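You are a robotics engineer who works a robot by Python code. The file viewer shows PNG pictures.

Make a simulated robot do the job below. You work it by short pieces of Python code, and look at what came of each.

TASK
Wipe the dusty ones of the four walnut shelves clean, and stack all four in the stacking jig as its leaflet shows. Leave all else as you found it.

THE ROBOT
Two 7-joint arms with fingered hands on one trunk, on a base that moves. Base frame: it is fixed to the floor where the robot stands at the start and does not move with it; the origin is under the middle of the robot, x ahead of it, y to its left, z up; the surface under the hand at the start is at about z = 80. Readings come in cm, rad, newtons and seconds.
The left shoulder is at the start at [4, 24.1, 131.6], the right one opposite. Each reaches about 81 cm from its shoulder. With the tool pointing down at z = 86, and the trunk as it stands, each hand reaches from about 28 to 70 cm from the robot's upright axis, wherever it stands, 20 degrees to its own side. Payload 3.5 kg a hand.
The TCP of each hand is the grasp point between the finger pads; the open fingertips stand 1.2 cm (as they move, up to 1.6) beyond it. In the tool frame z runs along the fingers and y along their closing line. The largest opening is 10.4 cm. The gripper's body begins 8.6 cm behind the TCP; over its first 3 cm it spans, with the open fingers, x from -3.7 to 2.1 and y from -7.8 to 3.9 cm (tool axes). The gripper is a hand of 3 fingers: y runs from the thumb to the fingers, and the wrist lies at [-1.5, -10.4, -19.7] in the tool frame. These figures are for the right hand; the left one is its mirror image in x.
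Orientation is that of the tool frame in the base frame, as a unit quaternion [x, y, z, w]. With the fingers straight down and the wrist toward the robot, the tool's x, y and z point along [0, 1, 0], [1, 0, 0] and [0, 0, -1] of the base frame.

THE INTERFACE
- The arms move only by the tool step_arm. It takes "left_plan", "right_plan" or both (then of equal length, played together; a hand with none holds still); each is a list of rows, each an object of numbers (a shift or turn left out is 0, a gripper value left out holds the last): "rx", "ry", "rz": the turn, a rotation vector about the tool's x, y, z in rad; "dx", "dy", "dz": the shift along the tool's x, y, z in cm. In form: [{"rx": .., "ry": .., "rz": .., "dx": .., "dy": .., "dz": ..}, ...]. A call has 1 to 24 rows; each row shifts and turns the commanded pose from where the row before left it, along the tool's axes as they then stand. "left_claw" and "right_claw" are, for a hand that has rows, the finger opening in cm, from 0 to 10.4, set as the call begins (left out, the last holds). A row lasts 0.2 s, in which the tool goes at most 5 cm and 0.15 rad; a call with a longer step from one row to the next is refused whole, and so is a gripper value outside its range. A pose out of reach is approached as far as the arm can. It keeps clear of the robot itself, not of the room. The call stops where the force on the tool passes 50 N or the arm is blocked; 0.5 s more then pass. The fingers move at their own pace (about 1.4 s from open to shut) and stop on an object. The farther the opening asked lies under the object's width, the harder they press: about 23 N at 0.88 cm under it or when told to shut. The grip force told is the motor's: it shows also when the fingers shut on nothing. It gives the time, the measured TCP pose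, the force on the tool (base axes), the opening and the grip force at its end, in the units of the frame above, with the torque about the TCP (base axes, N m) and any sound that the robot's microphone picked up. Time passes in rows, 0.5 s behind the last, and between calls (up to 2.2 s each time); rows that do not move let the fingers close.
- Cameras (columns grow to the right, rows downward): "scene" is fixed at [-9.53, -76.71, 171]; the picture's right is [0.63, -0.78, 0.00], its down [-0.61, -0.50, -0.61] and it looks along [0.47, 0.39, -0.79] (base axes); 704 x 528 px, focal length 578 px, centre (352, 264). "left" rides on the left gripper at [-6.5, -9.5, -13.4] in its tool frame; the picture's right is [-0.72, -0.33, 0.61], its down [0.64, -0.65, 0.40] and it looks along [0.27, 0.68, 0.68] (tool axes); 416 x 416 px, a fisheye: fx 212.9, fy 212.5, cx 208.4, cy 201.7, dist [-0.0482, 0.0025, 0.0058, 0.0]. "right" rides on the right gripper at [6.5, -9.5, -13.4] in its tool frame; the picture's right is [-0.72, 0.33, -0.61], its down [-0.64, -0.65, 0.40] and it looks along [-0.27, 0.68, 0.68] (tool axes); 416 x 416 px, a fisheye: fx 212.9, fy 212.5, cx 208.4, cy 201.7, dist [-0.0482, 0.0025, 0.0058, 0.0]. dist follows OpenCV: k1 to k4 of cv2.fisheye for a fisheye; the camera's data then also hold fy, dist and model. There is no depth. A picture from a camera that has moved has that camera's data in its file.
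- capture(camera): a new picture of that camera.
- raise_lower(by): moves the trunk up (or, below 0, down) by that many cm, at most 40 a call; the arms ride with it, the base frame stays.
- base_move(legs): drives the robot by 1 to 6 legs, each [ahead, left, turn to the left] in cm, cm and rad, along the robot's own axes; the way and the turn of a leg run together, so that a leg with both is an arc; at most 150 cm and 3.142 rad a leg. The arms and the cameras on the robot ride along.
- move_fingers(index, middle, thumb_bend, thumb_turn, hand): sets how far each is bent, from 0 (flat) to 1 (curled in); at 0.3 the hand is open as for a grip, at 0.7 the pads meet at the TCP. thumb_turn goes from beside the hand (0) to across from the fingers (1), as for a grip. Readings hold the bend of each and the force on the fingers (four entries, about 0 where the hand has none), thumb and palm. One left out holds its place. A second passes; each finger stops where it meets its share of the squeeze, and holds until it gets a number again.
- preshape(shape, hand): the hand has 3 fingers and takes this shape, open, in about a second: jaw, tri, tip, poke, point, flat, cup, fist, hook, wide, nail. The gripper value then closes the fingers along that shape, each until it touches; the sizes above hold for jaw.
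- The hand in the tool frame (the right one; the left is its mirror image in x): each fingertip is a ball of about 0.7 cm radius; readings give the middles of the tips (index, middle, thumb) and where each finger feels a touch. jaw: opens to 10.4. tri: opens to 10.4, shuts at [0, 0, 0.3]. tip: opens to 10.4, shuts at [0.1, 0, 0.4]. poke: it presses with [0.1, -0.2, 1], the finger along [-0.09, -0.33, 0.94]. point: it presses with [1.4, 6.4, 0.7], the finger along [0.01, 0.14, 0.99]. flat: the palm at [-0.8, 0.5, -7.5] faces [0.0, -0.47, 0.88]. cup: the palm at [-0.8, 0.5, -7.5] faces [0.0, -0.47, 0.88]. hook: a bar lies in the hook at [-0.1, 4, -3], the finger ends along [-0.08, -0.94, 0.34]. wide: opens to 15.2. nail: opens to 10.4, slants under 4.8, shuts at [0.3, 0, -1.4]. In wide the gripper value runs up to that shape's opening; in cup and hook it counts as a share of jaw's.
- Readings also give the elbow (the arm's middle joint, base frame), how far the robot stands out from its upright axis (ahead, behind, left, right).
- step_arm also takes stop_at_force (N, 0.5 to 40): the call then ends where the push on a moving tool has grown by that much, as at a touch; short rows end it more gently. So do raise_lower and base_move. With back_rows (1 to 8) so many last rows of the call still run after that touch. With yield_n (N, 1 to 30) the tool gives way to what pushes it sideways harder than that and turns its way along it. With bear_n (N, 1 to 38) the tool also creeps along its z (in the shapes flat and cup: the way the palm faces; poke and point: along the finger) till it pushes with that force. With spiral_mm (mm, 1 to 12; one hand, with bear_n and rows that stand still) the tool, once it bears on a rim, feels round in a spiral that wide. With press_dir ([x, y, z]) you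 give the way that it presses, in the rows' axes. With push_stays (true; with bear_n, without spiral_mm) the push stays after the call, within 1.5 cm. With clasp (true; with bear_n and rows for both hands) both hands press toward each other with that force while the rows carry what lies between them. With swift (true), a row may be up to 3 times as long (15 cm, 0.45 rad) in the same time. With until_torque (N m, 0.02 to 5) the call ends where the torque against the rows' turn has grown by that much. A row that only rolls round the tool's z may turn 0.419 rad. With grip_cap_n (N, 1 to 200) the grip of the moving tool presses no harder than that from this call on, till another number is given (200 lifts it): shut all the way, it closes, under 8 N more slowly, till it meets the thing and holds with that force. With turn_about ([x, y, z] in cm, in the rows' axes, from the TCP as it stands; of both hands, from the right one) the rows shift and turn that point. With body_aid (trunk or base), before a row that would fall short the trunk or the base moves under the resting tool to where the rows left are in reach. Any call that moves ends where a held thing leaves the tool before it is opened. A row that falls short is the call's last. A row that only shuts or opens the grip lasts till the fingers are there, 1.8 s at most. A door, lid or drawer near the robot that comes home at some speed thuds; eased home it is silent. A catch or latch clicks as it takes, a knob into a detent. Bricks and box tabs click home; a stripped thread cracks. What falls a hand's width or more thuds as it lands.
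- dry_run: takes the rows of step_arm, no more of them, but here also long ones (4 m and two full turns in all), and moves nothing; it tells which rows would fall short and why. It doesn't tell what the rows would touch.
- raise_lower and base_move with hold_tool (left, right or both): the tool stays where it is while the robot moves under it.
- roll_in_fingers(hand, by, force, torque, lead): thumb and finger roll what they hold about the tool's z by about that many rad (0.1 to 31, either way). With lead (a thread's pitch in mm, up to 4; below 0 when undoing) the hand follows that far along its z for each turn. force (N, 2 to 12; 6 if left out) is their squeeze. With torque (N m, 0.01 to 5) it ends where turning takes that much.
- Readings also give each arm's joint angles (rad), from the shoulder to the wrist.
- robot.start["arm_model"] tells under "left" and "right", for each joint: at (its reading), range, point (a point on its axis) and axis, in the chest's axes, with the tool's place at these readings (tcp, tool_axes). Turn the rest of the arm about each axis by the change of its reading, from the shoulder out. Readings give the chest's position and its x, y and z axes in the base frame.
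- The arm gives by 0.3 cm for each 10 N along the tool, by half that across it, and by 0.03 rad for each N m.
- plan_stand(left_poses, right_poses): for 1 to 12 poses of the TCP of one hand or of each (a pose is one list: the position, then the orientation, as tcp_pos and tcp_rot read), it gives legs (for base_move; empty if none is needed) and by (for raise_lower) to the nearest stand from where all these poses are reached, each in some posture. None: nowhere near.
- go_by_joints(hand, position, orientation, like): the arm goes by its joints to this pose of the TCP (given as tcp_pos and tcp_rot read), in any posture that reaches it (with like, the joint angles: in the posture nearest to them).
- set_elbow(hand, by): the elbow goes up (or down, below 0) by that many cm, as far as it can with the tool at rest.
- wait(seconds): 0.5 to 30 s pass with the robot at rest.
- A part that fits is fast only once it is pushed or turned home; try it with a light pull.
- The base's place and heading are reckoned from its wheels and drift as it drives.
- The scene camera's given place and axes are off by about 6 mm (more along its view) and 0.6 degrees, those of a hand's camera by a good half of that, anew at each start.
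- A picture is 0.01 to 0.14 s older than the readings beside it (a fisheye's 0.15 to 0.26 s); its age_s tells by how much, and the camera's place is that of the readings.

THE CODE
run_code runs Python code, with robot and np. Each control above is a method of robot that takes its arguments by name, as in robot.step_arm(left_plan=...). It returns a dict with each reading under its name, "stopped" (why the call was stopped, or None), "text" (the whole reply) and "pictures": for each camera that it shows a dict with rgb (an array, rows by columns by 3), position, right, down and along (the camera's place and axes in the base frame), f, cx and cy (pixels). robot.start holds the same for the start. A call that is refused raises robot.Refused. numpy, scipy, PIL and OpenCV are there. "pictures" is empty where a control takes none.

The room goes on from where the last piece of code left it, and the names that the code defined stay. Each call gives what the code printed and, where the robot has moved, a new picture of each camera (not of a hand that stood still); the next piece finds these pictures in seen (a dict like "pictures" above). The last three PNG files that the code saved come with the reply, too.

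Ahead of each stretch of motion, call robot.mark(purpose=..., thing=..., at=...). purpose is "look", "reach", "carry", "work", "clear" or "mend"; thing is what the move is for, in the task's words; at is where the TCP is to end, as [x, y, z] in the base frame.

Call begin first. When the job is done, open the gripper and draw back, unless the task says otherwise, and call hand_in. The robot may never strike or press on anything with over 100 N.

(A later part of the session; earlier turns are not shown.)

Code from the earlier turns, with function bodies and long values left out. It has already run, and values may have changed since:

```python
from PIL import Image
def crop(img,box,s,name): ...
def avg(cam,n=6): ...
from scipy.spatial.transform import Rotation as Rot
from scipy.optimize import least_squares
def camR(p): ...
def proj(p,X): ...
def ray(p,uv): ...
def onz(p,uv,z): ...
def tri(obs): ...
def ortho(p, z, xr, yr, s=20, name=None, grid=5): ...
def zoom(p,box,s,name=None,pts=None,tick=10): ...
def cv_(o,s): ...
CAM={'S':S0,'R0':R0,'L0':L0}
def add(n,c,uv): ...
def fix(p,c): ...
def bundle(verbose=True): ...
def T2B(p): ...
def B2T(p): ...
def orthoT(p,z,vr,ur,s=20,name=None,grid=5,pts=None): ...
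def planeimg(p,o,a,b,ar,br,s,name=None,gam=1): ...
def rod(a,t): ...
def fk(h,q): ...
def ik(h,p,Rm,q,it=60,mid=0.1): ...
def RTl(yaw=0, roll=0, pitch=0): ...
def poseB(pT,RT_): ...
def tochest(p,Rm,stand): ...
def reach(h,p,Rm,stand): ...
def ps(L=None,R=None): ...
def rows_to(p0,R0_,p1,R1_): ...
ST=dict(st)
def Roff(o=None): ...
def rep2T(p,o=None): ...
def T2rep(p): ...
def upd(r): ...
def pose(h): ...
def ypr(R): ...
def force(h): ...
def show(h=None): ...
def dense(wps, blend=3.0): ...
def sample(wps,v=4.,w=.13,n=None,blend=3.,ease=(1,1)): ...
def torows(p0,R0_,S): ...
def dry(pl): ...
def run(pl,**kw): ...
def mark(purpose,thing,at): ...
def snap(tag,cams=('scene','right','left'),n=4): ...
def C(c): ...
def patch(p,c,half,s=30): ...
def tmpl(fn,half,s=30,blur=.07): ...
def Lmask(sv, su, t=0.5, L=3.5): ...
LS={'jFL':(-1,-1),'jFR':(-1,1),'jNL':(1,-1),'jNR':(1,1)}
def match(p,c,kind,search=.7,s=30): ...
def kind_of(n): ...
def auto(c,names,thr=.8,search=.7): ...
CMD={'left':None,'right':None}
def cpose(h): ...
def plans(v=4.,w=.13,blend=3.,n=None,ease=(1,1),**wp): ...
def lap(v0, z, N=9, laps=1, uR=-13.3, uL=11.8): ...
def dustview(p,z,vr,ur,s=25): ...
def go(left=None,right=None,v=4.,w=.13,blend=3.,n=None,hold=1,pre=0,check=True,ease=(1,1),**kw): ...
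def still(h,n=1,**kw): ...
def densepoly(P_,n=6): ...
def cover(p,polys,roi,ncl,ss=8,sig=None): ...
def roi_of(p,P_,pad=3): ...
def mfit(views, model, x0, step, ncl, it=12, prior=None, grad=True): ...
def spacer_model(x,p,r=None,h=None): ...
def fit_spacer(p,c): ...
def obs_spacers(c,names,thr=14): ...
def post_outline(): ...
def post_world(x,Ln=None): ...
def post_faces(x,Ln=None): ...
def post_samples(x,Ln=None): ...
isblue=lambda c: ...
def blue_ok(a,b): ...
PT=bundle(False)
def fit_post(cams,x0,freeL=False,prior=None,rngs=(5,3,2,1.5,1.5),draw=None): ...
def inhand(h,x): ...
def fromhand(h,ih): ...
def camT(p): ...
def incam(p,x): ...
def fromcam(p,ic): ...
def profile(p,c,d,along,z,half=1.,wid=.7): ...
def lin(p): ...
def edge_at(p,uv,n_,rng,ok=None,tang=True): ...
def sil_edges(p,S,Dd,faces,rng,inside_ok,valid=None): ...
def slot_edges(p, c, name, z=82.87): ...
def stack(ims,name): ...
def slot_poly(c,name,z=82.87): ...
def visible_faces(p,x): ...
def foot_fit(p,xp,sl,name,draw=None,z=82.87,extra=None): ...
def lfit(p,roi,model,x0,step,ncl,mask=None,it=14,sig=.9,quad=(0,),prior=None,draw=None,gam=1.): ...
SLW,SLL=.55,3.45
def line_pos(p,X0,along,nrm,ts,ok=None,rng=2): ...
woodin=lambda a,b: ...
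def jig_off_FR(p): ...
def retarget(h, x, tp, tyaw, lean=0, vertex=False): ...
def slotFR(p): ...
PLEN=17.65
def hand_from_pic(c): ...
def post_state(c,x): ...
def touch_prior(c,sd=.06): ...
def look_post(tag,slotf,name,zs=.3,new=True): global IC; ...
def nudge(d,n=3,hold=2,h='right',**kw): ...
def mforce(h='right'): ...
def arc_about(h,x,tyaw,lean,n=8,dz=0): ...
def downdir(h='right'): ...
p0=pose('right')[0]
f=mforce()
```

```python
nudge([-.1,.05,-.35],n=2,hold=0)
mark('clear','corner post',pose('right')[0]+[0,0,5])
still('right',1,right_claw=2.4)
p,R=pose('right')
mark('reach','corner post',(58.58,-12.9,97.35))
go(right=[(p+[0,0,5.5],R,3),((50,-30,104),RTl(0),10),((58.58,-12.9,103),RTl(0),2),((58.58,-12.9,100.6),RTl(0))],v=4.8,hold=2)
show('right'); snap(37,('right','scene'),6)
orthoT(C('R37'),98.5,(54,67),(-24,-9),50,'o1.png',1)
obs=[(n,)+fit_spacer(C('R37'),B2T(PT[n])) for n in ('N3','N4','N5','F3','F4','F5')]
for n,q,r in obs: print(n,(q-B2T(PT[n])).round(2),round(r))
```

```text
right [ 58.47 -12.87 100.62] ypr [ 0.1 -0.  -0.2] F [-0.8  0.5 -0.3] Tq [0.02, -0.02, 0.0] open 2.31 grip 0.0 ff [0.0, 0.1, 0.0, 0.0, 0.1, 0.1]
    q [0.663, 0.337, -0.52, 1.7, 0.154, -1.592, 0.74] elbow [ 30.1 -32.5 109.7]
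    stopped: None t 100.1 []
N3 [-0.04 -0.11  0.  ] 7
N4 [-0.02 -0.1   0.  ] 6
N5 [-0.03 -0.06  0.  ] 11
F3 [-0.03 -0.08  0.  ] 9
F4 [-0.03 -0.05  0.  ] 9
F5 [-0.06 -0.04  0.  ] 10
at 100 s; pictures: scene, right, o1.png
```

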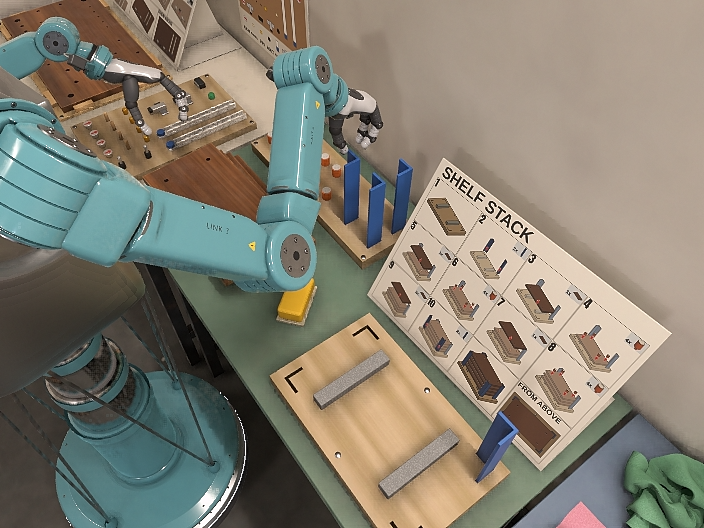

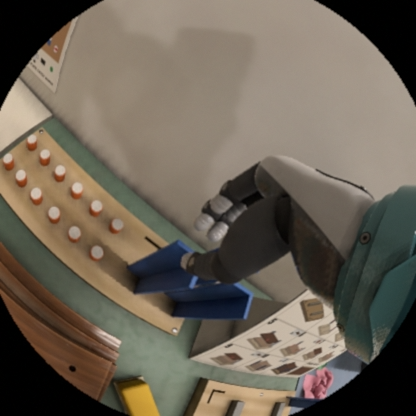

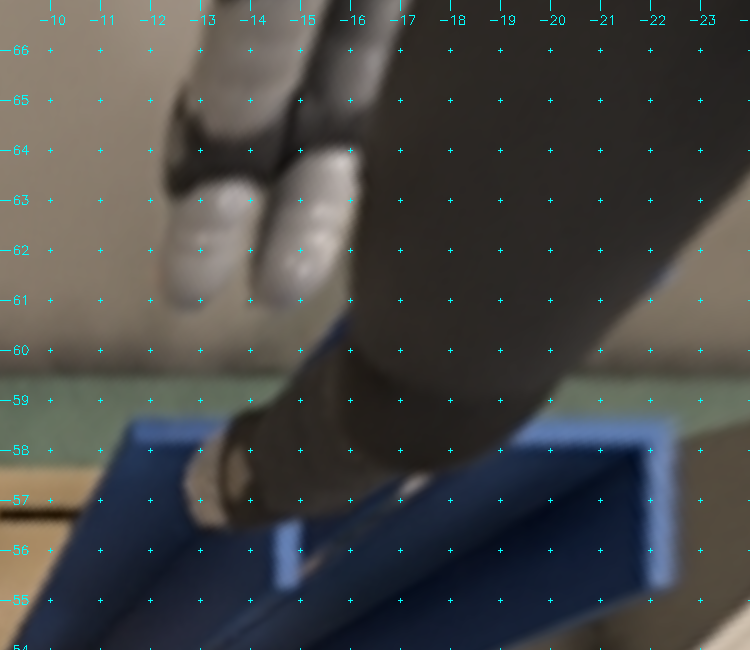

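```python
go(right=[((58.57,-12.95,97.3),RTl(0))],v=1.5,hold=0)
still('right',2,right_claw=0,grip_cap_n=9); show('right'); print(ST['right_fingertips'])
snap(38,('right',),4)
mark('carry','corner post',(44,-35,100.5))
p,R=pose('right')
go(right=[(p+[0,0,4.6],RTl(0))],v=1.2,hold=2); show('right')
snap(39,('right','scene'),6)
x0=np.array([58.37,-14.75,85.4,0,0,0]); tp=touch_prior('R39',.04)
x=fit_post([C('R39')],x0,prior=lambda y:[(y[2]-85.45)/.15]+tp(y),draw='fit.png'); post_state('R39',x)
```

```text
right [ 58.55 -12.88  97.38] ypr [ 0.1  0.  -0.3] F [ 0.6  0.2 -0.3] Tq [0.0, 0.0, 0.02] open 0.02 grip 10.0 ff [5.9, 2.6, 0.0, 0.0, 8.4, 0.0]
    q [0.614, 0.333, -0.532, 1.644, 0.124, -1.494, 0.752] elbow [ 29.1 -32.8 108.6]
    stopped: None t 103.4 ['right_touch: [[0.55, -0.01, 0.5], [-1.13, 0.06, 0.41], [-0.05, -0.48, 0.27]]']
[[0.63, 0.53, 0.37], [-1.02, 0.65, 0.39], [0.06, -1.03, 0.36]]
right [ 58.59 -12.95 101.97] ypr [ 0.1  0.  -0.3] F [-0.2  0.5 -0.9] Tq [-0.02, -0.04, -0.02] open 0.05 grip 8.3 ff [5.8, 2.5, 0.0, 0.0, 8.2, 0.0]
    q [0.679, 0.333, -0.504, 1.714, 0.159, -1.621, 0.726] elbow [ 30.3 -32.8 110.1]
    stopped: None t 105.1 ['right_touch: [[0.6, -0.09, 0.45], [-1.14, 0.1, 0.32], [0.02, -0.55, 0.3]]']
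post [ 58.29 -14.61  85.14] tilt v,u,yaw [-0.07  0.16  2.83] L 17.65 bias [-0.21] n [46] med 0.23 sd [0.06 0.05 0.09] [0.09 0.2  1.1 ]
   touches in post frame (v,u,below top): [[0.23, 2.42, -1.26], [0.34, 0.68, -1.13], [-0.26, 1.86, -1.11]]  foot in hand [-1.89 -0.21 16.83] yaw in hand -2.7
at 105 s; pictures: scene, right, fit.png
```

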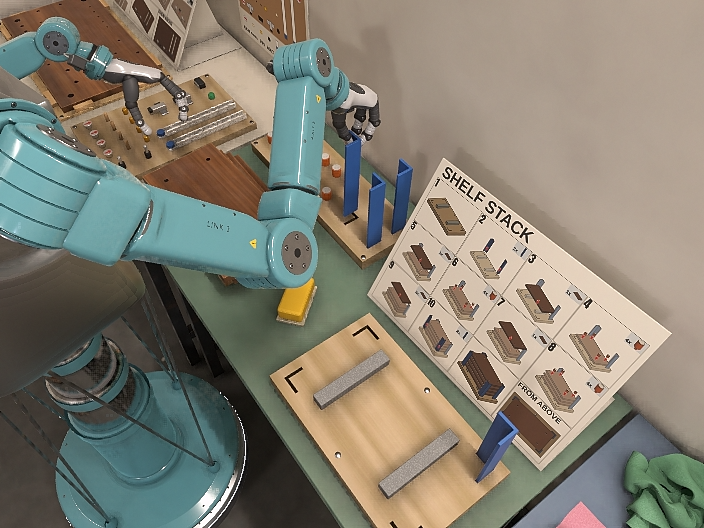

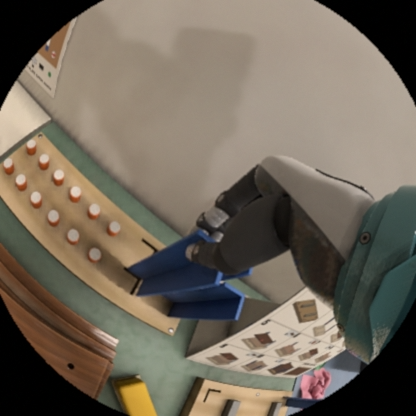

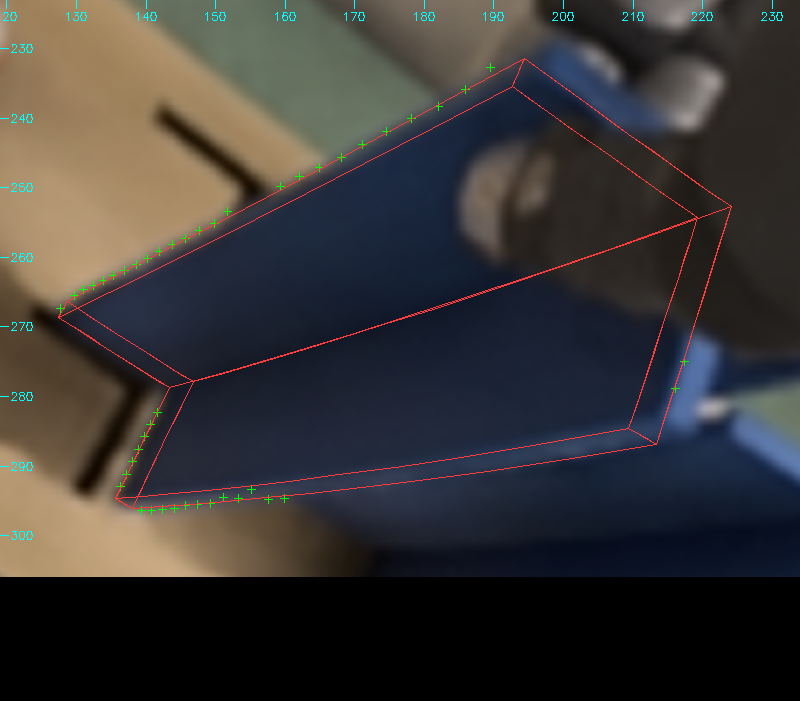

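```python
x=fit_post([C('R39')],np.array([58.2,-14.55,85.55,0,0,.08]),prior=lambda y:[(y[2]-85.5)/.1]+tp(y),rngs=(2,1.5,1.5)); IC=incam(C('R39'),x)
SLp=B2T(PT['jFL']); DI=.15
tg=retarget('right',x,SLp+[SLW/2-DI,SLW/2-DI,1.5],90,8,True); print(tg[0],ypr(tg[1]))
W=[((56.5,-13,103.7),RTl(0),2),((50,-16,104),RTl(8),4),((45,-29,103.6),RTl(65,-3,3),5),(tg[0]+[0,0,1.2],tg[1],1),tg]
go(right=W,v=3.2,w=.13,hold=4); show('right')
def jig_off_FL(p):
    a=line_pos(p,(46.5,-44,82.87),(0,1,0),(1,0,0),np.arange(0,4,.3),woodin); b=line_pos(p,(40,-34.2,82.87),(-1,0,0),(0,1,0),np.arange(0,4,.3),woodin)
    return np.array([a[0],b[0]]),a[1:],b[1:]
snap(40,('right','scene'),6)
print(jig_off_FL(C('R40')),slot_edges(C('R40'),SLp,'jFL'))
for c in ('S','S39','R0'): print(c,jig_off_FL(C(c)),match(C(c),SLp,'jFL'))
def slotFL(p): return np.r_[np.array([44.43,-36.3])+jig_off_FL(p)[0],82.87]
x,SL=look_post(40,slotFL,'jFL',.15,False)
```

```text
post [ 58.04 -14.41  85.7 ] tilt v,u,yaw [0.57 1.2  2.79] L 17.65 bias [0.17] n [49] med 0.38 sd [0.05 0.04 0.07] [0.09 0.19 0.61]
[ 44.27036048 -34.5538097  100.64726354] [87.04310653  4.84826284 -4.98898469]
right [ 44.16 -34.5  100.42] ypr [87.   4.6 -4.9] F [ 1.  -0.  -0.6] Tq [0.0, -0.02, -0.01] open 0.05 grip 8.6 ff [5.7, 2.5, 0.0, 0.0, 8.2, 0.1]
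    q [0.178, 1.114, -0.108, 1.777, 1.648, -1.454, -1.005] elbow [ 20.8 -54.2 119.1]
    stopped: None t 109.4 ['right_touch: [[0.52, 0.02, 0.43], [-1.04, 0.15, 0.3], [-0.09, -0.5, 0.39]]']
(array([-0.15440187, -0.21596491]), (np.float64(0.012789206185880857), 14), (np.float64(0.009998299966304823), 14)) (array([ 44.2695894 , -36.49565384,  82.87      ]), np.float64(0.009), np.float64(0.008))
S (array([-0.06537936, -0.10158507]), (np.float64(0.006594733533062891), 14), (np.float64(0.01088200575246092), 14)) (array([ 44.39362978, -36.34714239,  82.87433211]), 0.9672309756278992)
S39 (array([-0.0661197 , -0.10274297]), (np.float64(0.006938972538017919), 14), (np.float64(0.010971956993411167), 14)) (array([ 44.39353318, -36.34677801,  82.87433211]), 0.9667063355445862)
R0 (array([        nan, -0.13117308]), (0, 0), (np.float64(0.007462039792310556), 14)) (array([ 44.38280808, -36.32137802,  82.87433211]), 0.26399630308151245)
post [ 44.42 -36.33  84.21] tilt v,u,yaw [-5.87  5.47 90.9 ] L 17.65 bias [0.14] n [45] med 0.36 sd [0.05 0.05 0.09] [0.13 0.12 1.3 ]
slot [ 44.28 -36.52  82.87] vertex inside by [-0.07 -0.12] z of vertex, ends [1.3  1.63 1.64]
   touches in post frame (v,u,below top): [[0.31, 2.33, -1.83], [0.34, 0.77, -1.68], [-0.24, 1.76, -1.79]]  foot in hand [-1.64 -0.49 16.27] yaw in hand -3.7
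at 109 s; pictures: scene, right, fit.png
```

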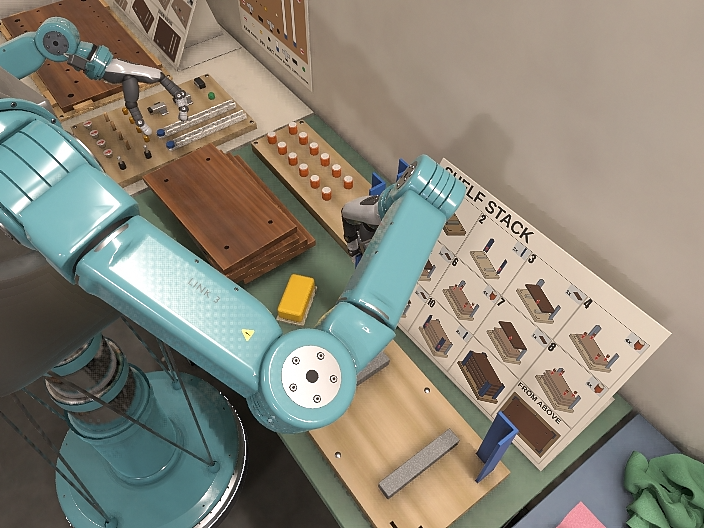

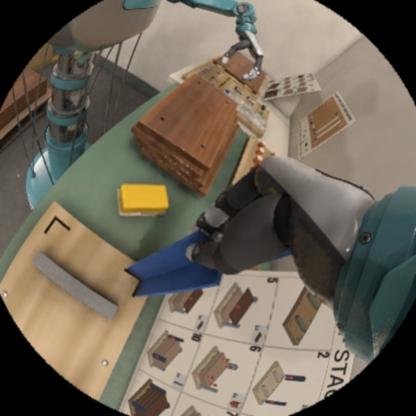

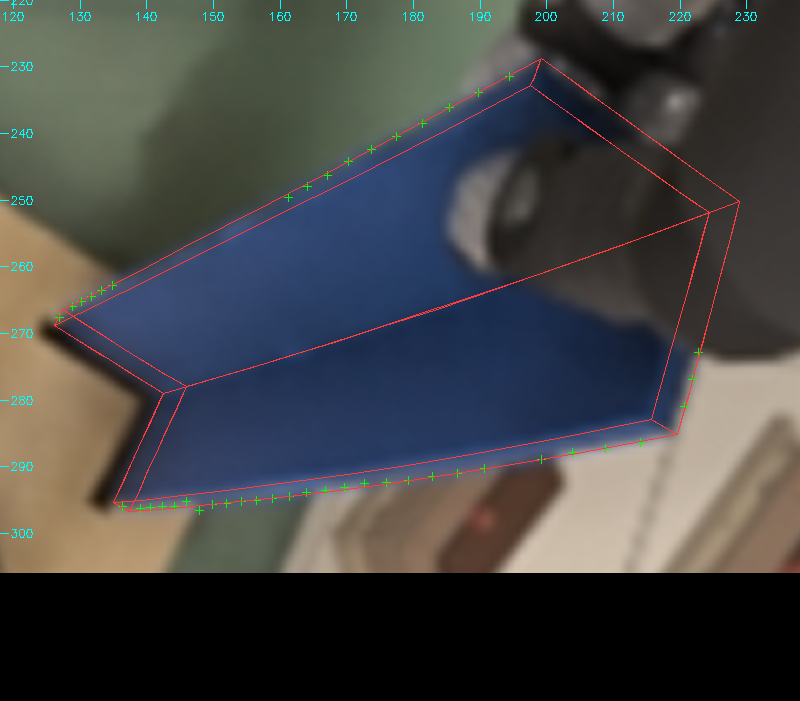

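```python
GD=1.5
def touch_prior(c,sd=.06):
    p,R=hand_from_pic(c); t=np.array(CAM[c]['state']['right_touch'])@R.T+p; m=(t[:-1].mean(0)+t[-1])/2
    def f(y):
        q=(m-y[:3])@post_world(y)[2]; return [q[0]/sd,(q[2]-PLEN+GD)/.05]
    return f
x,SL=look_post(40,slotFL,'jFL',1,False)
dr=[]; xf,s2_=foot_fit(C('R40'),x,SL,'jFL',dr); stack(dr,'o1.png'); b=post_world(xf)[0]; print((b[0]-SL)[:2]*LS['jFL']+SLW/2,b[0,2]-82.87)
```

```text
post [ 44.46 -36.21  84.02] tilt v,u,yaw [-5.76  5.32 93.21] L 17.65 bias [-0.1] n [45] med 0.4 sd [0.05 0.11 0.13] [0.21 0.19 1.99]
slot [ 44.28 -36.52  82.87] vertex inside by [-0.1  -0.25] z of vertex, ends [1.1  1.43 1.42]
   touches in post frame (v,u,below top): [[0.3, 2.34, -1.64], [0.26, 0.77, -1.5], [-0.28, 1.79, -1.61]]  foot in hand [-1.69 -0.34 16.45] yaw in hand -6.0
foot [ 44.457 -36.277] z 84.02 yaw 90.04 slot [ 44.317 -36.447] foot-slot [0.14 0.17] rms 3.541
[-0.11413114 -0.17201608] 1.1047066491017148
at 109 s; pictures: fit.png, o1.png
```

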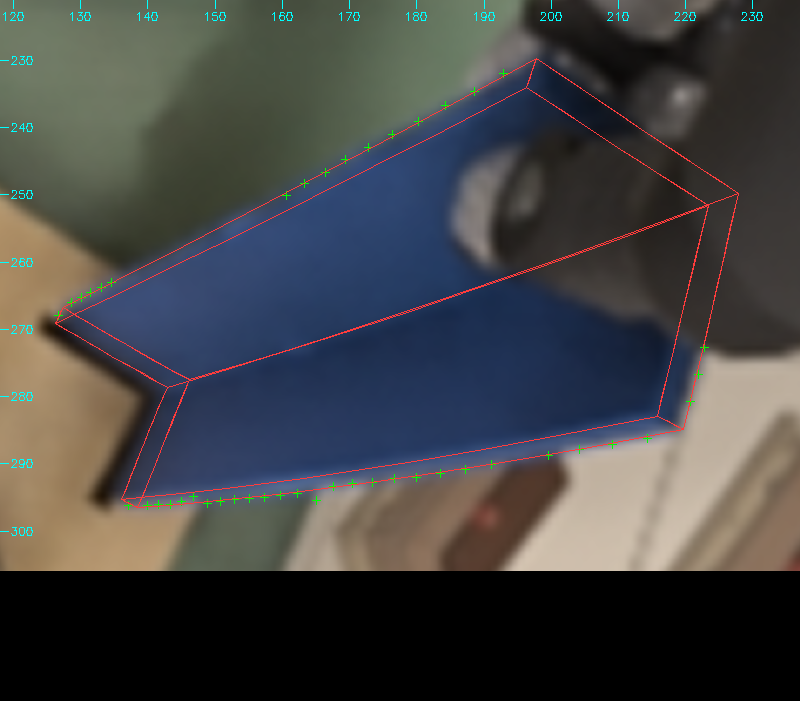

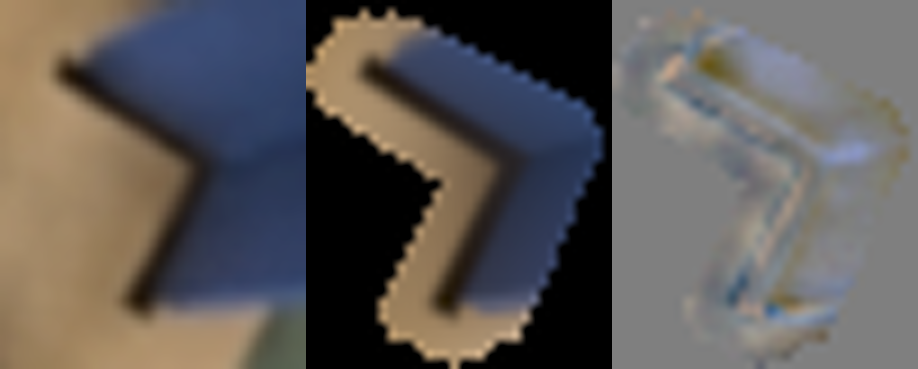

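```python
IC=incam(C('R40'),xf); mark('work','corner post',(42.6,-36.2,97.4))
p,R=pose('right')
go(right=[(p+[-.25,-.27,-.7],R,.2),(p+[-.25,-.27,-1.2],R)],n=6,hold=4,check=False); show('right'); print(mforce())
def look_foot(tag,slotf,name):
    global IC
    x,SL=look_post(tag,slotf,name,.03); dr=[]; p=C('R%s'%tag)
    xf,s=foot_fit(p,x,SL,name,dr); stack(dr,'o1.png'); b=post_world(xf)[0]
    print('local fit: inside by',((b[0]-SL)[:2]*LS[name]+SLW/2).round(2),'gap',(b[0,2]-82.87).round(2)); return xf,SL
x,SL=look_foot(41,slotFL,'jFL')
```

```text
right [ 43.9  -34.79  99.33] ypr [87.   4.6 -4.9] F [ 0.4  0.  -0.5] Tq [0.03, 0.01, 0.0] open 0.05 grip 9.5 ff [5.7, 2.5, 0.0, 0.0, 8.0, 0.0]
    q [0.148, 1.107, -0.106, 1.765, 1.635, -1.431, -1.031] elbow [ 20.5 -54.4 118.5]
    stopped: None t 111.5 ['right_touch: [[0.5, -0.03, 0.39], [-1.13, 0.07, 0.38], [0.03, -0.51, 0.28]]']
[ 0.35 -0.02 -0.46]
post [ 44.14 -36.64  82.91] tilt v,u,yaw [-5.91  5.62 90.52] L 17.65 bias [-0.03] n [60] med 0.53 sd [0.03 0.03 0.03] [0.1  0.09 0.83]
slot [ 44.25 -36.56  82.87] vertex inside by [0.18 0.14] z of vertex, ends [-0.    0.33  0.34]
   touches in post frame (v,u,below top): [[0.21, 2.38, -1.61], [0.21, 0.74, -1.58], [-0.3, 1.94, -1.51]]  foot in hand [-1.66 -0.45 16.45] yaw in hand -3.3
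foot [ 44.239 -36.522] z 82.91 yaw 93.17 slot [ 44.212 -36.445] foot-slot [ 0.026 -0.077] rms 2.824
local fit: inside by [0.09 0.02] gap -0.0
at 112 s; pictures: scene, right, fit.png, o1.png
```

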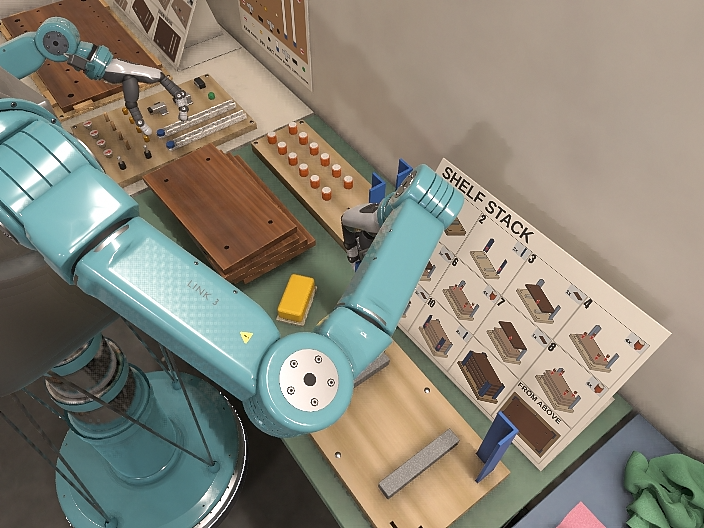

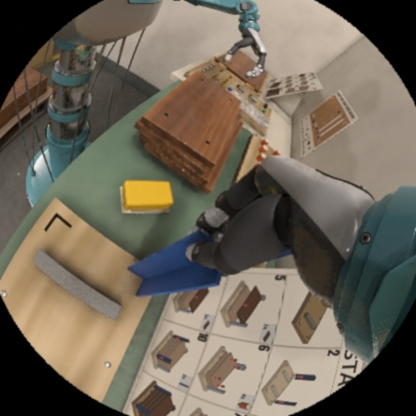

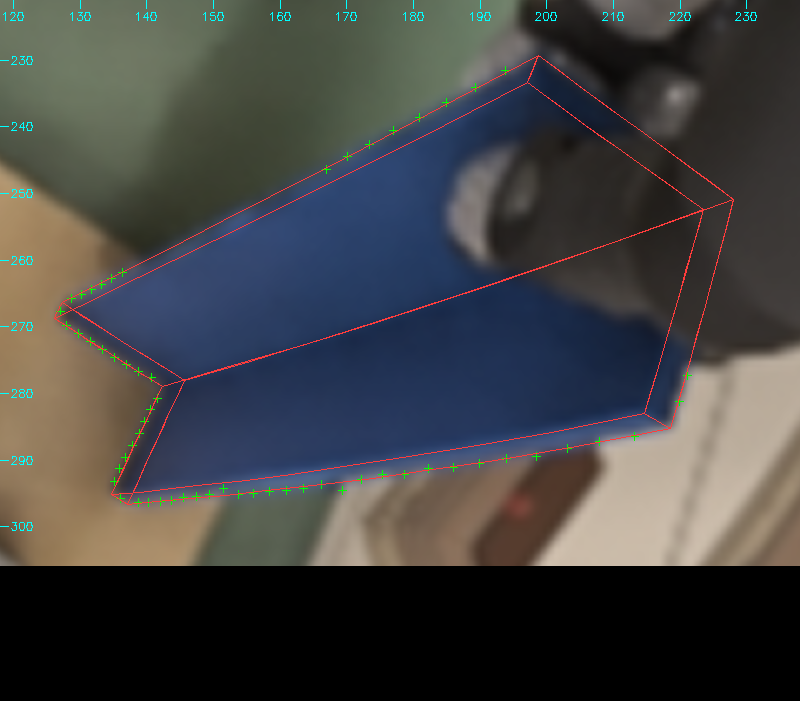

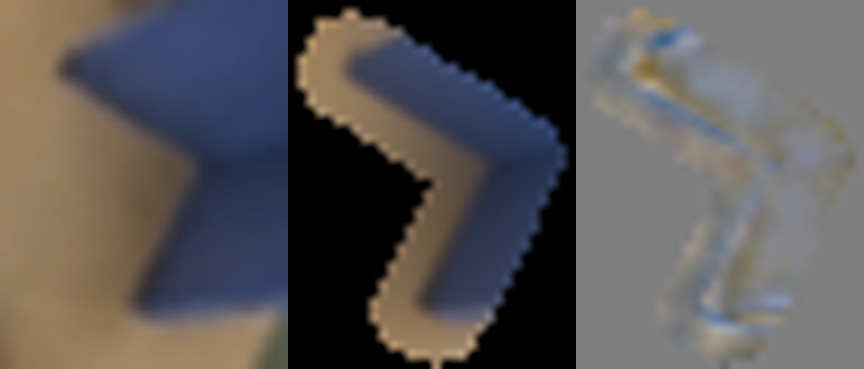

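```python
nudge([.13,.1,-.25],n=3,hold=3); show('right'); print(mforce())
x,SL=look_post(42,slotFL,'jFL',.05)
zoom(CAM['R42'],(118,258,156,304),12,'o1.png');
```

```text
right [ 44.01 -34.7   99.05] ypr [87.   4.6 -4.9] F [ 0.7 -0.2 -1.1] Tq [0.01, 0.0, 0.03] open 0.05 grip 8.8 ff [5.7, 2.4, 0.1, 0.0, 8.1, 0.1]
    q [0.159, 1.1, -0.117, 1.756, 1.63, -1.433, -1.035] elbow [ 20.7 -54.  118.2]
    stopped: None t 112.8 ['right_touch: [[0.44, 0.05, 0.4], [-1.09, 0.05, 0.25], [-0.04, -0.53, 0.32]]']
[-0.19 -0.39 -0.49]
post [ 44.33 -36.44  82.68] tilt v,u,yaw [-6.04  6.19 90.66] L 17.65 bias [0.03] n [59] med 0.55 sd [0.03 0.03 0.05] [0.09 0.08 0.75]
slot [ 44.42 -36.39  82.87] vertex inside by [0.16 0.11] z of vertex, ends [-0.23  0.13  0.11]
   touches in post frame (v,u,below top): [[0.31, 2.29, -1.65], [0.21, 0.77, -1.46], [-0.3, 1.85, -1.57]]  foot in hand [-1.49 -0.52 16.44] yaw in hand -3.5
at 113 s; pictures: scene, fit.png, o1.png
```

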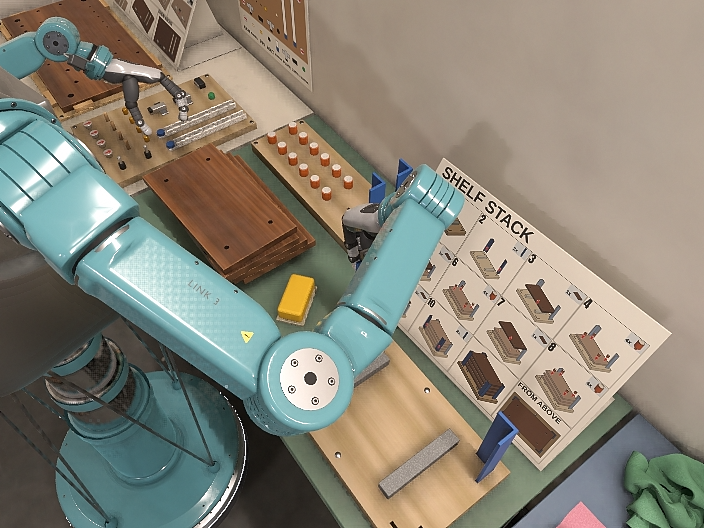

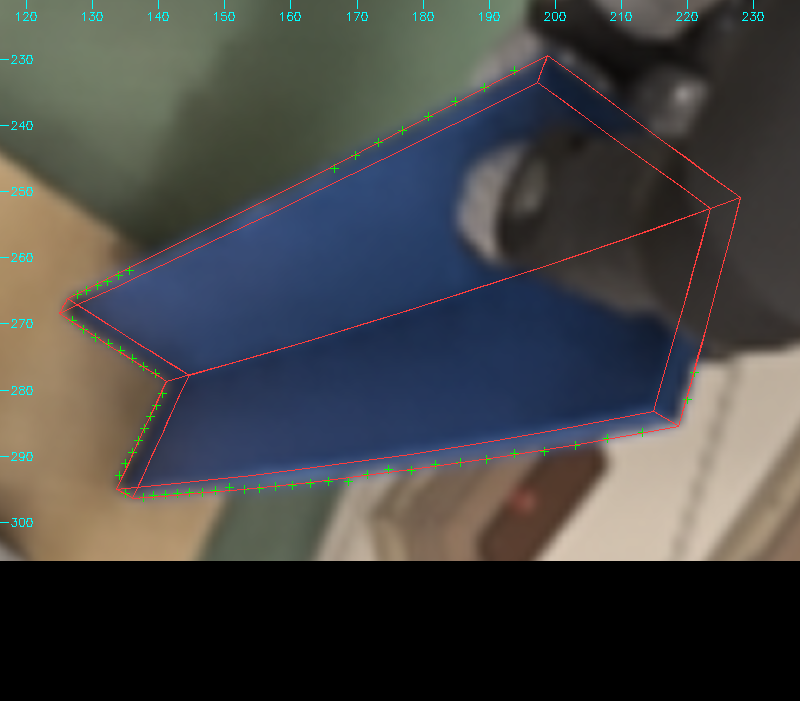

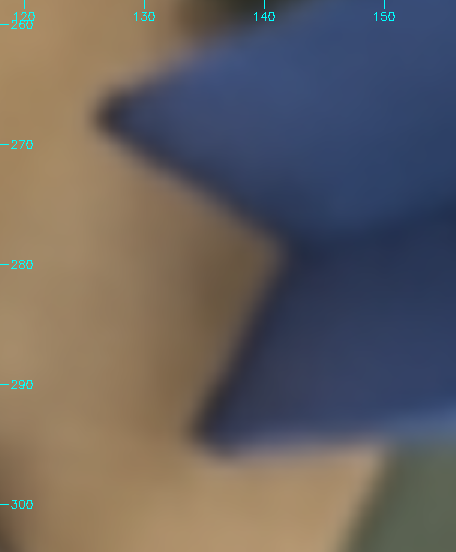

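```python
W=arc_about('right',x,90,0,4,-.25); print(W[-1][0],ypr(W[-1][1]))
go(right=W,n=8,hold=1,bear_n=2); show('right'); print(mforce())
x,SL=look_post(43,slotFL,'jFL',.15)
dz=post_world(x)[0][0,2]-82.87
if dz<-.35:
    nudge([0,0,-2.0-dz+.1],n=4,hold=3,bear_n=5,press_dir=downdir()); show('right'); print(mforce())
    x,SL=look_post(44,slotFL,'jFL',.15)
```

```text
[ 42.23337264 -36.401653    98.71719283] [86.53450858 -1.29759254  1.4621897 ]
right [ 42.26 -36.38  98.14] ypr [86.5 -1.5  1.4] F [-0.4 -1.  -1.4] Tq [0.0, -0.02, -0.01] open 0.05 grip 8.8 ff [5.7, 2.4, 0.0, 0.1, 8.1, 0.0]
    q [-0.213, 1.096, 0.19, 1.819, 1.712, -1.29, -1.215] elbow [ 15.8 -55.7 118.3]
    stopped: None t 115.0 ['right_touch: [[0.53, -0.01, 0.4], [-1.13, 0.12, 0.36], [-0.02, -0.49, 0.3]]']
None
post [ 44.61 -36.06  81.69] tilt v,u,yaw [ 1.31 -1.33 90.46] L 17.65 bias [-0.36] n [63] med 0.48 sd [0.06 0.06 0.09] [0.09 0.07 0.6 ]
slot [ 44.23 -36.45  82.87] vertex inside by [-0.32 -0.33] z of vertex, ends [-1.17 -1.24 -1.24]
   touches in post frame (v,u,below top): [[0.21, 2.42, -1.63], [0.23, 0.75, -1.58], [-0.31, 1.9, -1.53]]  foot in hand [-1.83 -0.09 16.43] yaw in hand -3.8
right [ 42.33 -36.29  97.35] ypr [86.6 -1.7  1.4] F [0.8 0.2 5. ] Tq [-0.03, 0.03, 0.01] open 0.02 grip 8.7 ff [6.9, 2.3, 0.0, 0.1, 9.1, 0.0]
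    q [-0.206, 1.082, 0.171, 1.806, 1.7, -1.279, -1.23] elbow [ 16.  -55.4 118.2]
    stopped: None t 116.6 ['right_touch: [[0.53, -0.08, 0.4], [-1.1, 0.09, 0.3], [-0.02, -0.52, 0.3]]']
[ 0.31 -0.2   6.21]
post [ 44.99 -35.85  80.77] tilt v,u,yaw [ 2.28 -2.   90.22] L 17.65 bias [-0.82] n [57] med 0.39 sd [0.04 0.04 0.05] [0.1  0.08 0.67]
slot [44.25   nan 82.87] vertex inside by [-0.68   nan] z of vertex, ends [-2.08 -2.2  -2.21]
   touches in post frame (v,u,below top): [[0.07, 2.56, -1.56], [0.14, 0.92, -1.47], [-0.4, 2.04, -1.46]]  foot in hand [-2.08  0.28 16.47] yaw in hand -3.5
at 117 s; pictures: scene, right, fit.png
```

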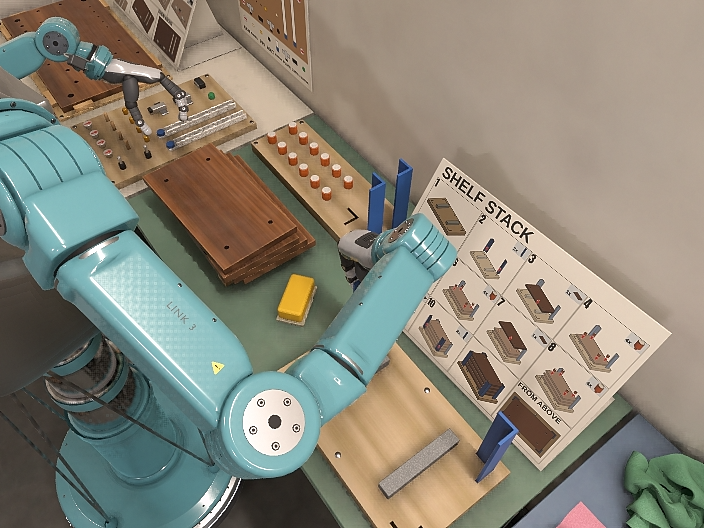

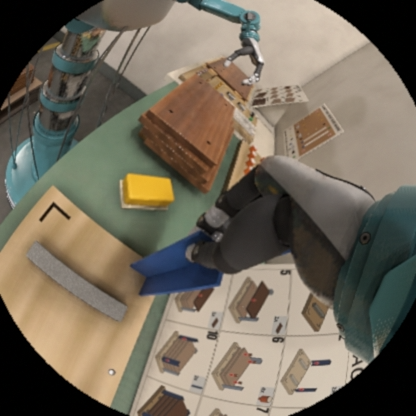

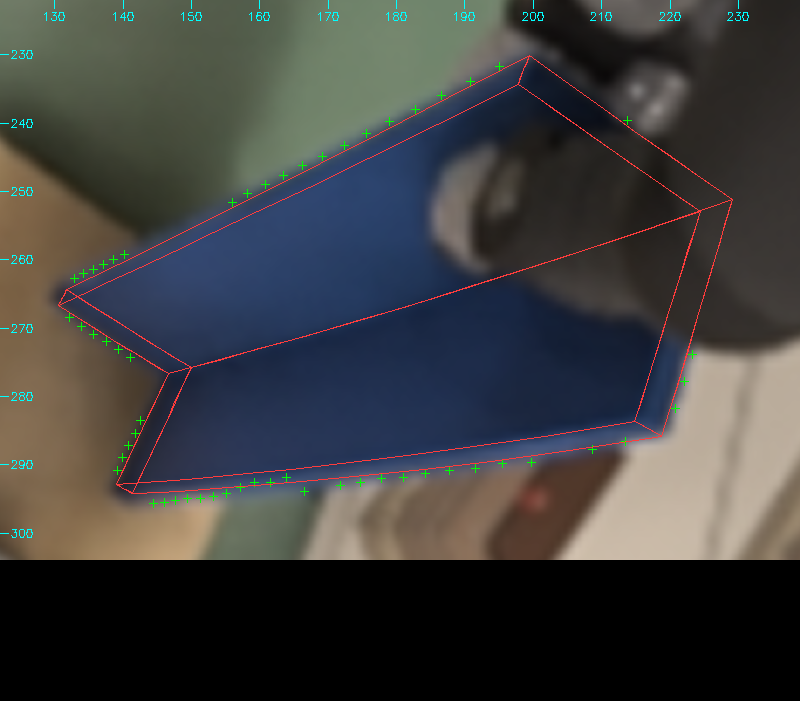

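```python
mark('clear','corner post',pose('right')[0]+[0,0,5])
nudge([0,0,.4],n=2,hold=2,right_claw=2.4)
print(ST['right_opening'])
HV,HU=4.8,11.07   # hole offsets from the shelf's centre
def shelf_pts(c,yaw,z):
    Rz=Rot.from_euler('z',yaw,degrees=True).as_matrix()
    return {n:np.r_[c[:2],z]+Rz@np.array([a*HV,b*HU,0]) for n,(a,b) in dict(FL=(1,1),NL=(-1,1),FR=(1,-1),NR=(-1,-1)).items()}
def find_shelf(cams,c,yaw,z,search=1.,thr=.8,verbose=True):
    obs=[]
    for k in cams:
        p=C(k) if isinstance(k,str) else k
        for n,X in shelf_pts(c,yaw,z).items():
            uv=proj(p,T2B(X)); H_,W_=p['rgb'].shape[:2]
            if not(4<uv[0]<W_-4 and 4<uv[1]<H_-4): continue
            q,sc=match(p,X,'hole',search)
            if sc>thr: obs.append((n,q)); 
            if verbose: print('  ',k if isinstance(k,str) else '',n,q[:2].round(2),round(sc,2))
    if len({n for n,_ in obs})<2: return None
    so=least_squares(lambda y:np.concatenate([(shelf_pts(y[:2],y[2],z)[n]-q)[:2] for n,q in obs]),np.r_[c[:2],yaw],loss='soft_l1',f_scale=.1)
    print('shelf',so.x.round(2),'res',np.abs(so.fun).max().round(2)); return so.x
SH=find_shelf(['S12','S19','L19'],(35.5,.1),3.6,89.11)
print(B2T(onz(C('R1'),(345,368),0)))
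```

```text
2.1
   S12 FL [39.77 11.32] 0.97
   S12 NL [30.22 10.7 ] 0.95
   S12 FR [ 41.08 -10.6 ] 0.97
   S12 NR [ 31.53 -11.19] 0.97
   S19 FL [39.77 11.32] 0.98
   S19 NL [30.21 10.69] 0.95
   S19 FR [ 41.08 -10.6 ] 0.97
   S19 NR [ 31.53 -11.19] 0.98
   L19 FL [39.83 11.14] 0.98
   L19 NL [30.22 10.57] 0.94
   L19 FR [ 41.15 -10.96] 0.96
   L19 NR [ 31.5  -11.52] 0.9
shelf [35.66 -0.04  3.42] res 0.2
[-223.1048721  -265.52156056    0.        ]
at 118 s; pictures: scene, right
```

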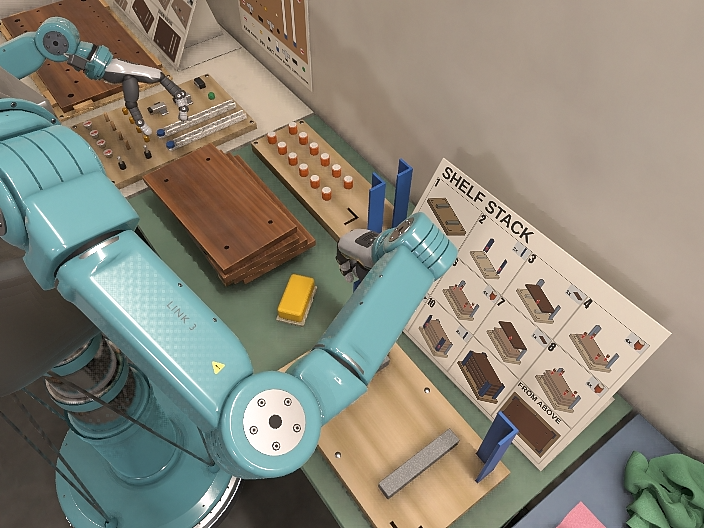

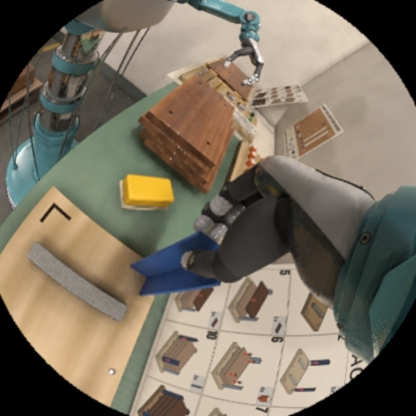

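```python
OFF=np.r_[T2B((.03,.11,0))[:2],0]; HU=11.0
CL_ROLL,CL_YAW,CL_V,CL_OPEN=28,4.2,-.9,5.4
def clasp_poses(c,yaw,ztop,out=0.):
    Rz=Rot.from_euler('z',yaw,degrees=True).as_matrix(); o=np.r_[c[:2],ztop-.55]
    return ((o+Rz@[CL_V,16.15+out,0],RTl(yaw+CL_YAW,-CL_ROLL)),(o+Rz@[CL_V,-16.15-out,0],RTl(yaw-CL_YAW,CL_ROLL)))
Lc,Rc=clasp_poses(SH[:2]+[0,.04],SH[2],89.11,1.1)
CMD['right']=CMD['left']=None
p,R=pose('right')
mark('reach','shelf',Rc[0])
go(right=[(p+[0,0,5.2],R,3),((37,-24,100),RTl(25,14),5),(Rc[0]+[0,-1,4],Rc[1],2),Rc],left=[(Lc[0]+[0,1.2,4],Lc[1],2),Lc],left_claw=CL_OPEN,right_claw=CL_OPEN,grip_cap_n=200,hold=2)
show(); print(ST['left_fingertips'],ST['right_fingertips'])
snap(45,n=4)
find_shelf(['R45'],SH[:2],SH[2],89.11); find_shelf(['L45'],SH[:2],SH[2],89.11)
Image.fromarray(np.hstack([zoom(CAM['L45'],(150,130,416,396),2.7),zoom(CAM['R45'],(0,130,266,396),2.7)])).save('o1.png')
```

```text
left [33.8  17.24 88.67] ypr [  7.5 -28.2  -0.1] F [ 0.   0.7 -0.8] Tq [0.03, -0.02, -0.05] open 5.36 grip 0.0 ff [0.0, 0.0, 0.0, 0.0, 0.0, 0.1]
    q [-0.031, 0.527, -0.347, 1.951, 0.648, -0.887, 0.464] elbow [ -5.4  31.5 105.2]
right [ 35.8  -17.34  88.54] ypr [-1.  28.  -0.1] F [-0.3 -1.1  0.7] Tq [0.02, 0.0, -0.03] open 5.24 grip 0.0 ff [0.0, 0.0, 0.1, 0.0, 0.1, 0.0]
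    q [-0.475, 0.272, -0.066, 2.224, 0.265, -0.881, 0.635] elbow [  0.3 -40.1 105.4]
    stopped: None t 121.7 []
[[-0.65, 3.29, 0.39], [1.21, 3.38, 0.44], [0.08, -3.52, 0.31]] [[0.62, 3.35, 0.32], [-1.09, 3.42, 0.41], [0.02, -3.48, 0.35]]
   R45 FL [39.87 11.54] 0.94
   R45 FR [ 41.16 -10.51] 0.97
   R45 NR [ 31.53 -11.12] 0.99
shelf [35.71  0.2   3.38] res 0.08
   L45 FL [39.68 11.29] 0.97
   L45 NL [30.21 10.72] 0.99
   L45 FR [ 41.02 -10.49] 0.95
shelf [35.59  0.07  3.44] res 0.13
at 122 s; pictures: scene, right, left, o1.png
```

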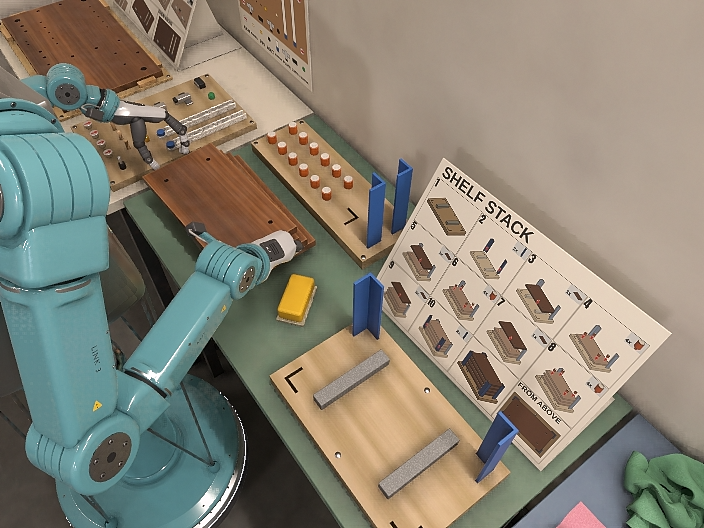

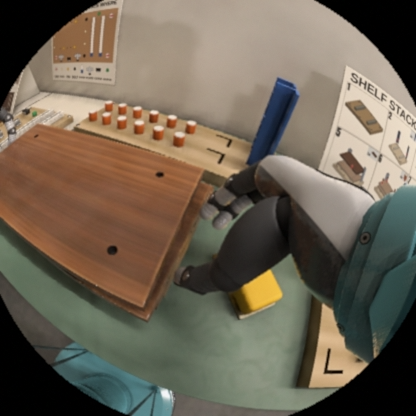

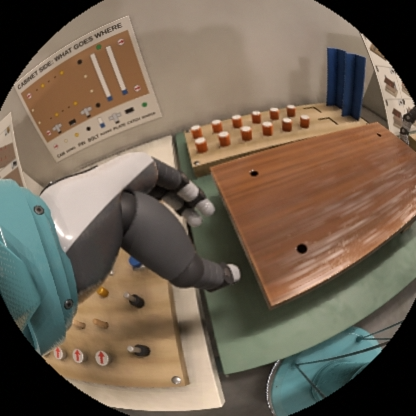

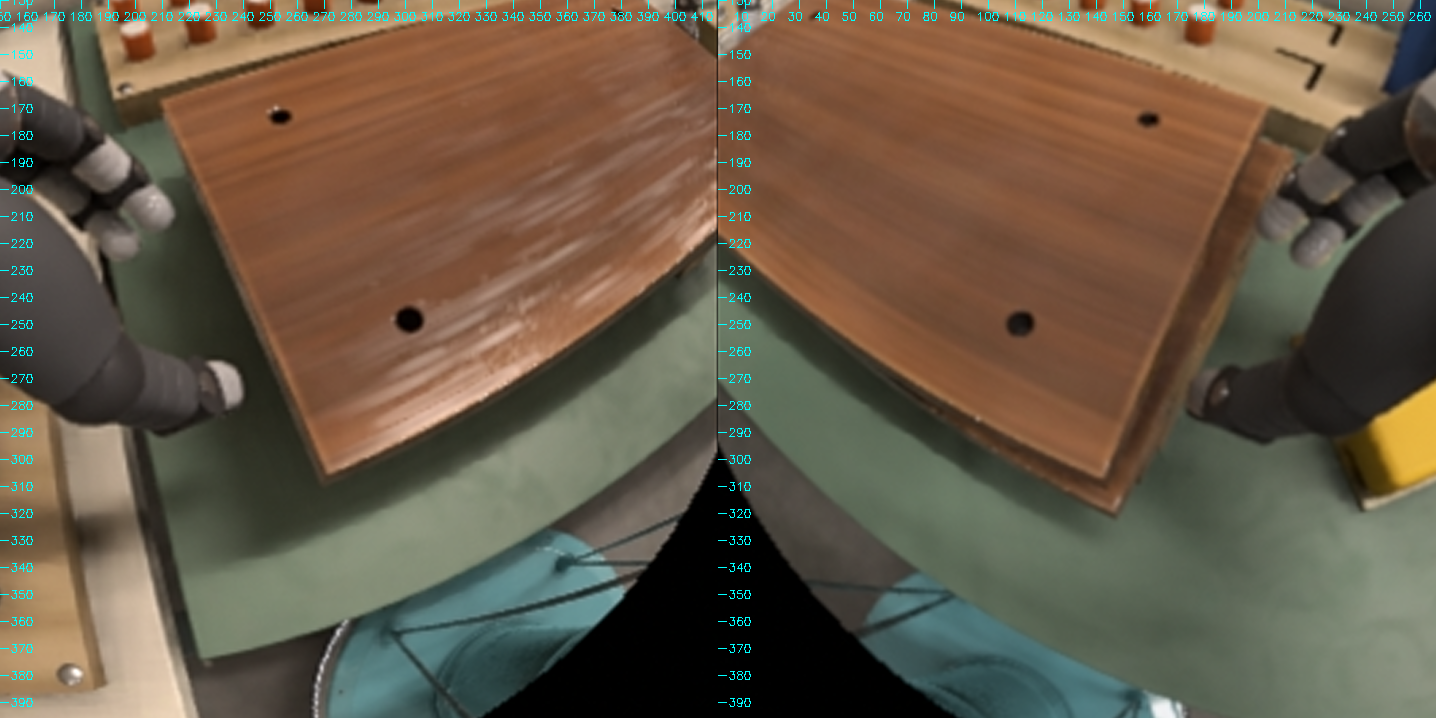

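```python
Lc,Rc=clasp_poses((35.65,.12),3.4,89.11,.15)
go(left=[Lc],right=[Rc],n=3,hold=0,check=False)
r=still('both',7,bear_n=12,clasp=True); show(); print(mforce('left'),mforce('right')); print(ST['left_fingertips'],ST['right_fingertips'])
print([l for l in ST['text'].split('\n') if not l.startswith(('left_','right_','chest','trunk','robot','stands','clock'))])
```

```text
left [33.86 16.1  88.44] ypr [  7.9 -27.1   0.4] F [-1.5 13.2  0.3] Tq [0.06, -0.05, 0.25] open 5.38 grip 0.0 ff [9.7, 0.1, 0.0, 0.1, 3.2, 0.0]
    q [-0.037, 0.485, -0.361, 1.967, 0.565, -0.909, 0.494] elbow [ -5.5  30.5 104.9]
right [ 35.93 -16.01  88.8 ] ypr [-1.3 27.2 -0.7] F [  0.4 -18.2   5.6] Tq [-0.01, 0.36, -0.02] open 5.41 grip 0.0 ff [9.7, 0.0, 0.0, 0.0, 12.1, 0.0]
    q [-0.45, 0.234, -0.096, 2.232, 0.211, -0.929, 0.639] elbow [ 1.00e-01 -3.86e+01  1.05e+02]
    stopped: None t 124.7 ['left_touch: [[-0.87, 3.58, 1.17], -, [-0.26, -3.77, 1.03]]', 'right_touch: [[0.88, 3.64, 1.08], -, [-0.23, -3.89, 1.03]]']
[-1.    8.19  0.67] [ -0.11 -12.32   5.86]
[[-0.65, 3.29, 0.39], [1.21, 3.38, 0.44], [0.12, -3.51, 0.3]] [[0.62, 3.35, 0.32], [-1.09, 3.42, 0.41], [-0.16, -3.55, 0.33]]
["left joints allow a turn about the tool's z of: [3.491, -1.222]", "right joints allow a turn about the tool's z of: [0.349, -0.873]"]
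at 125 s; pictures: scene, right, left
```

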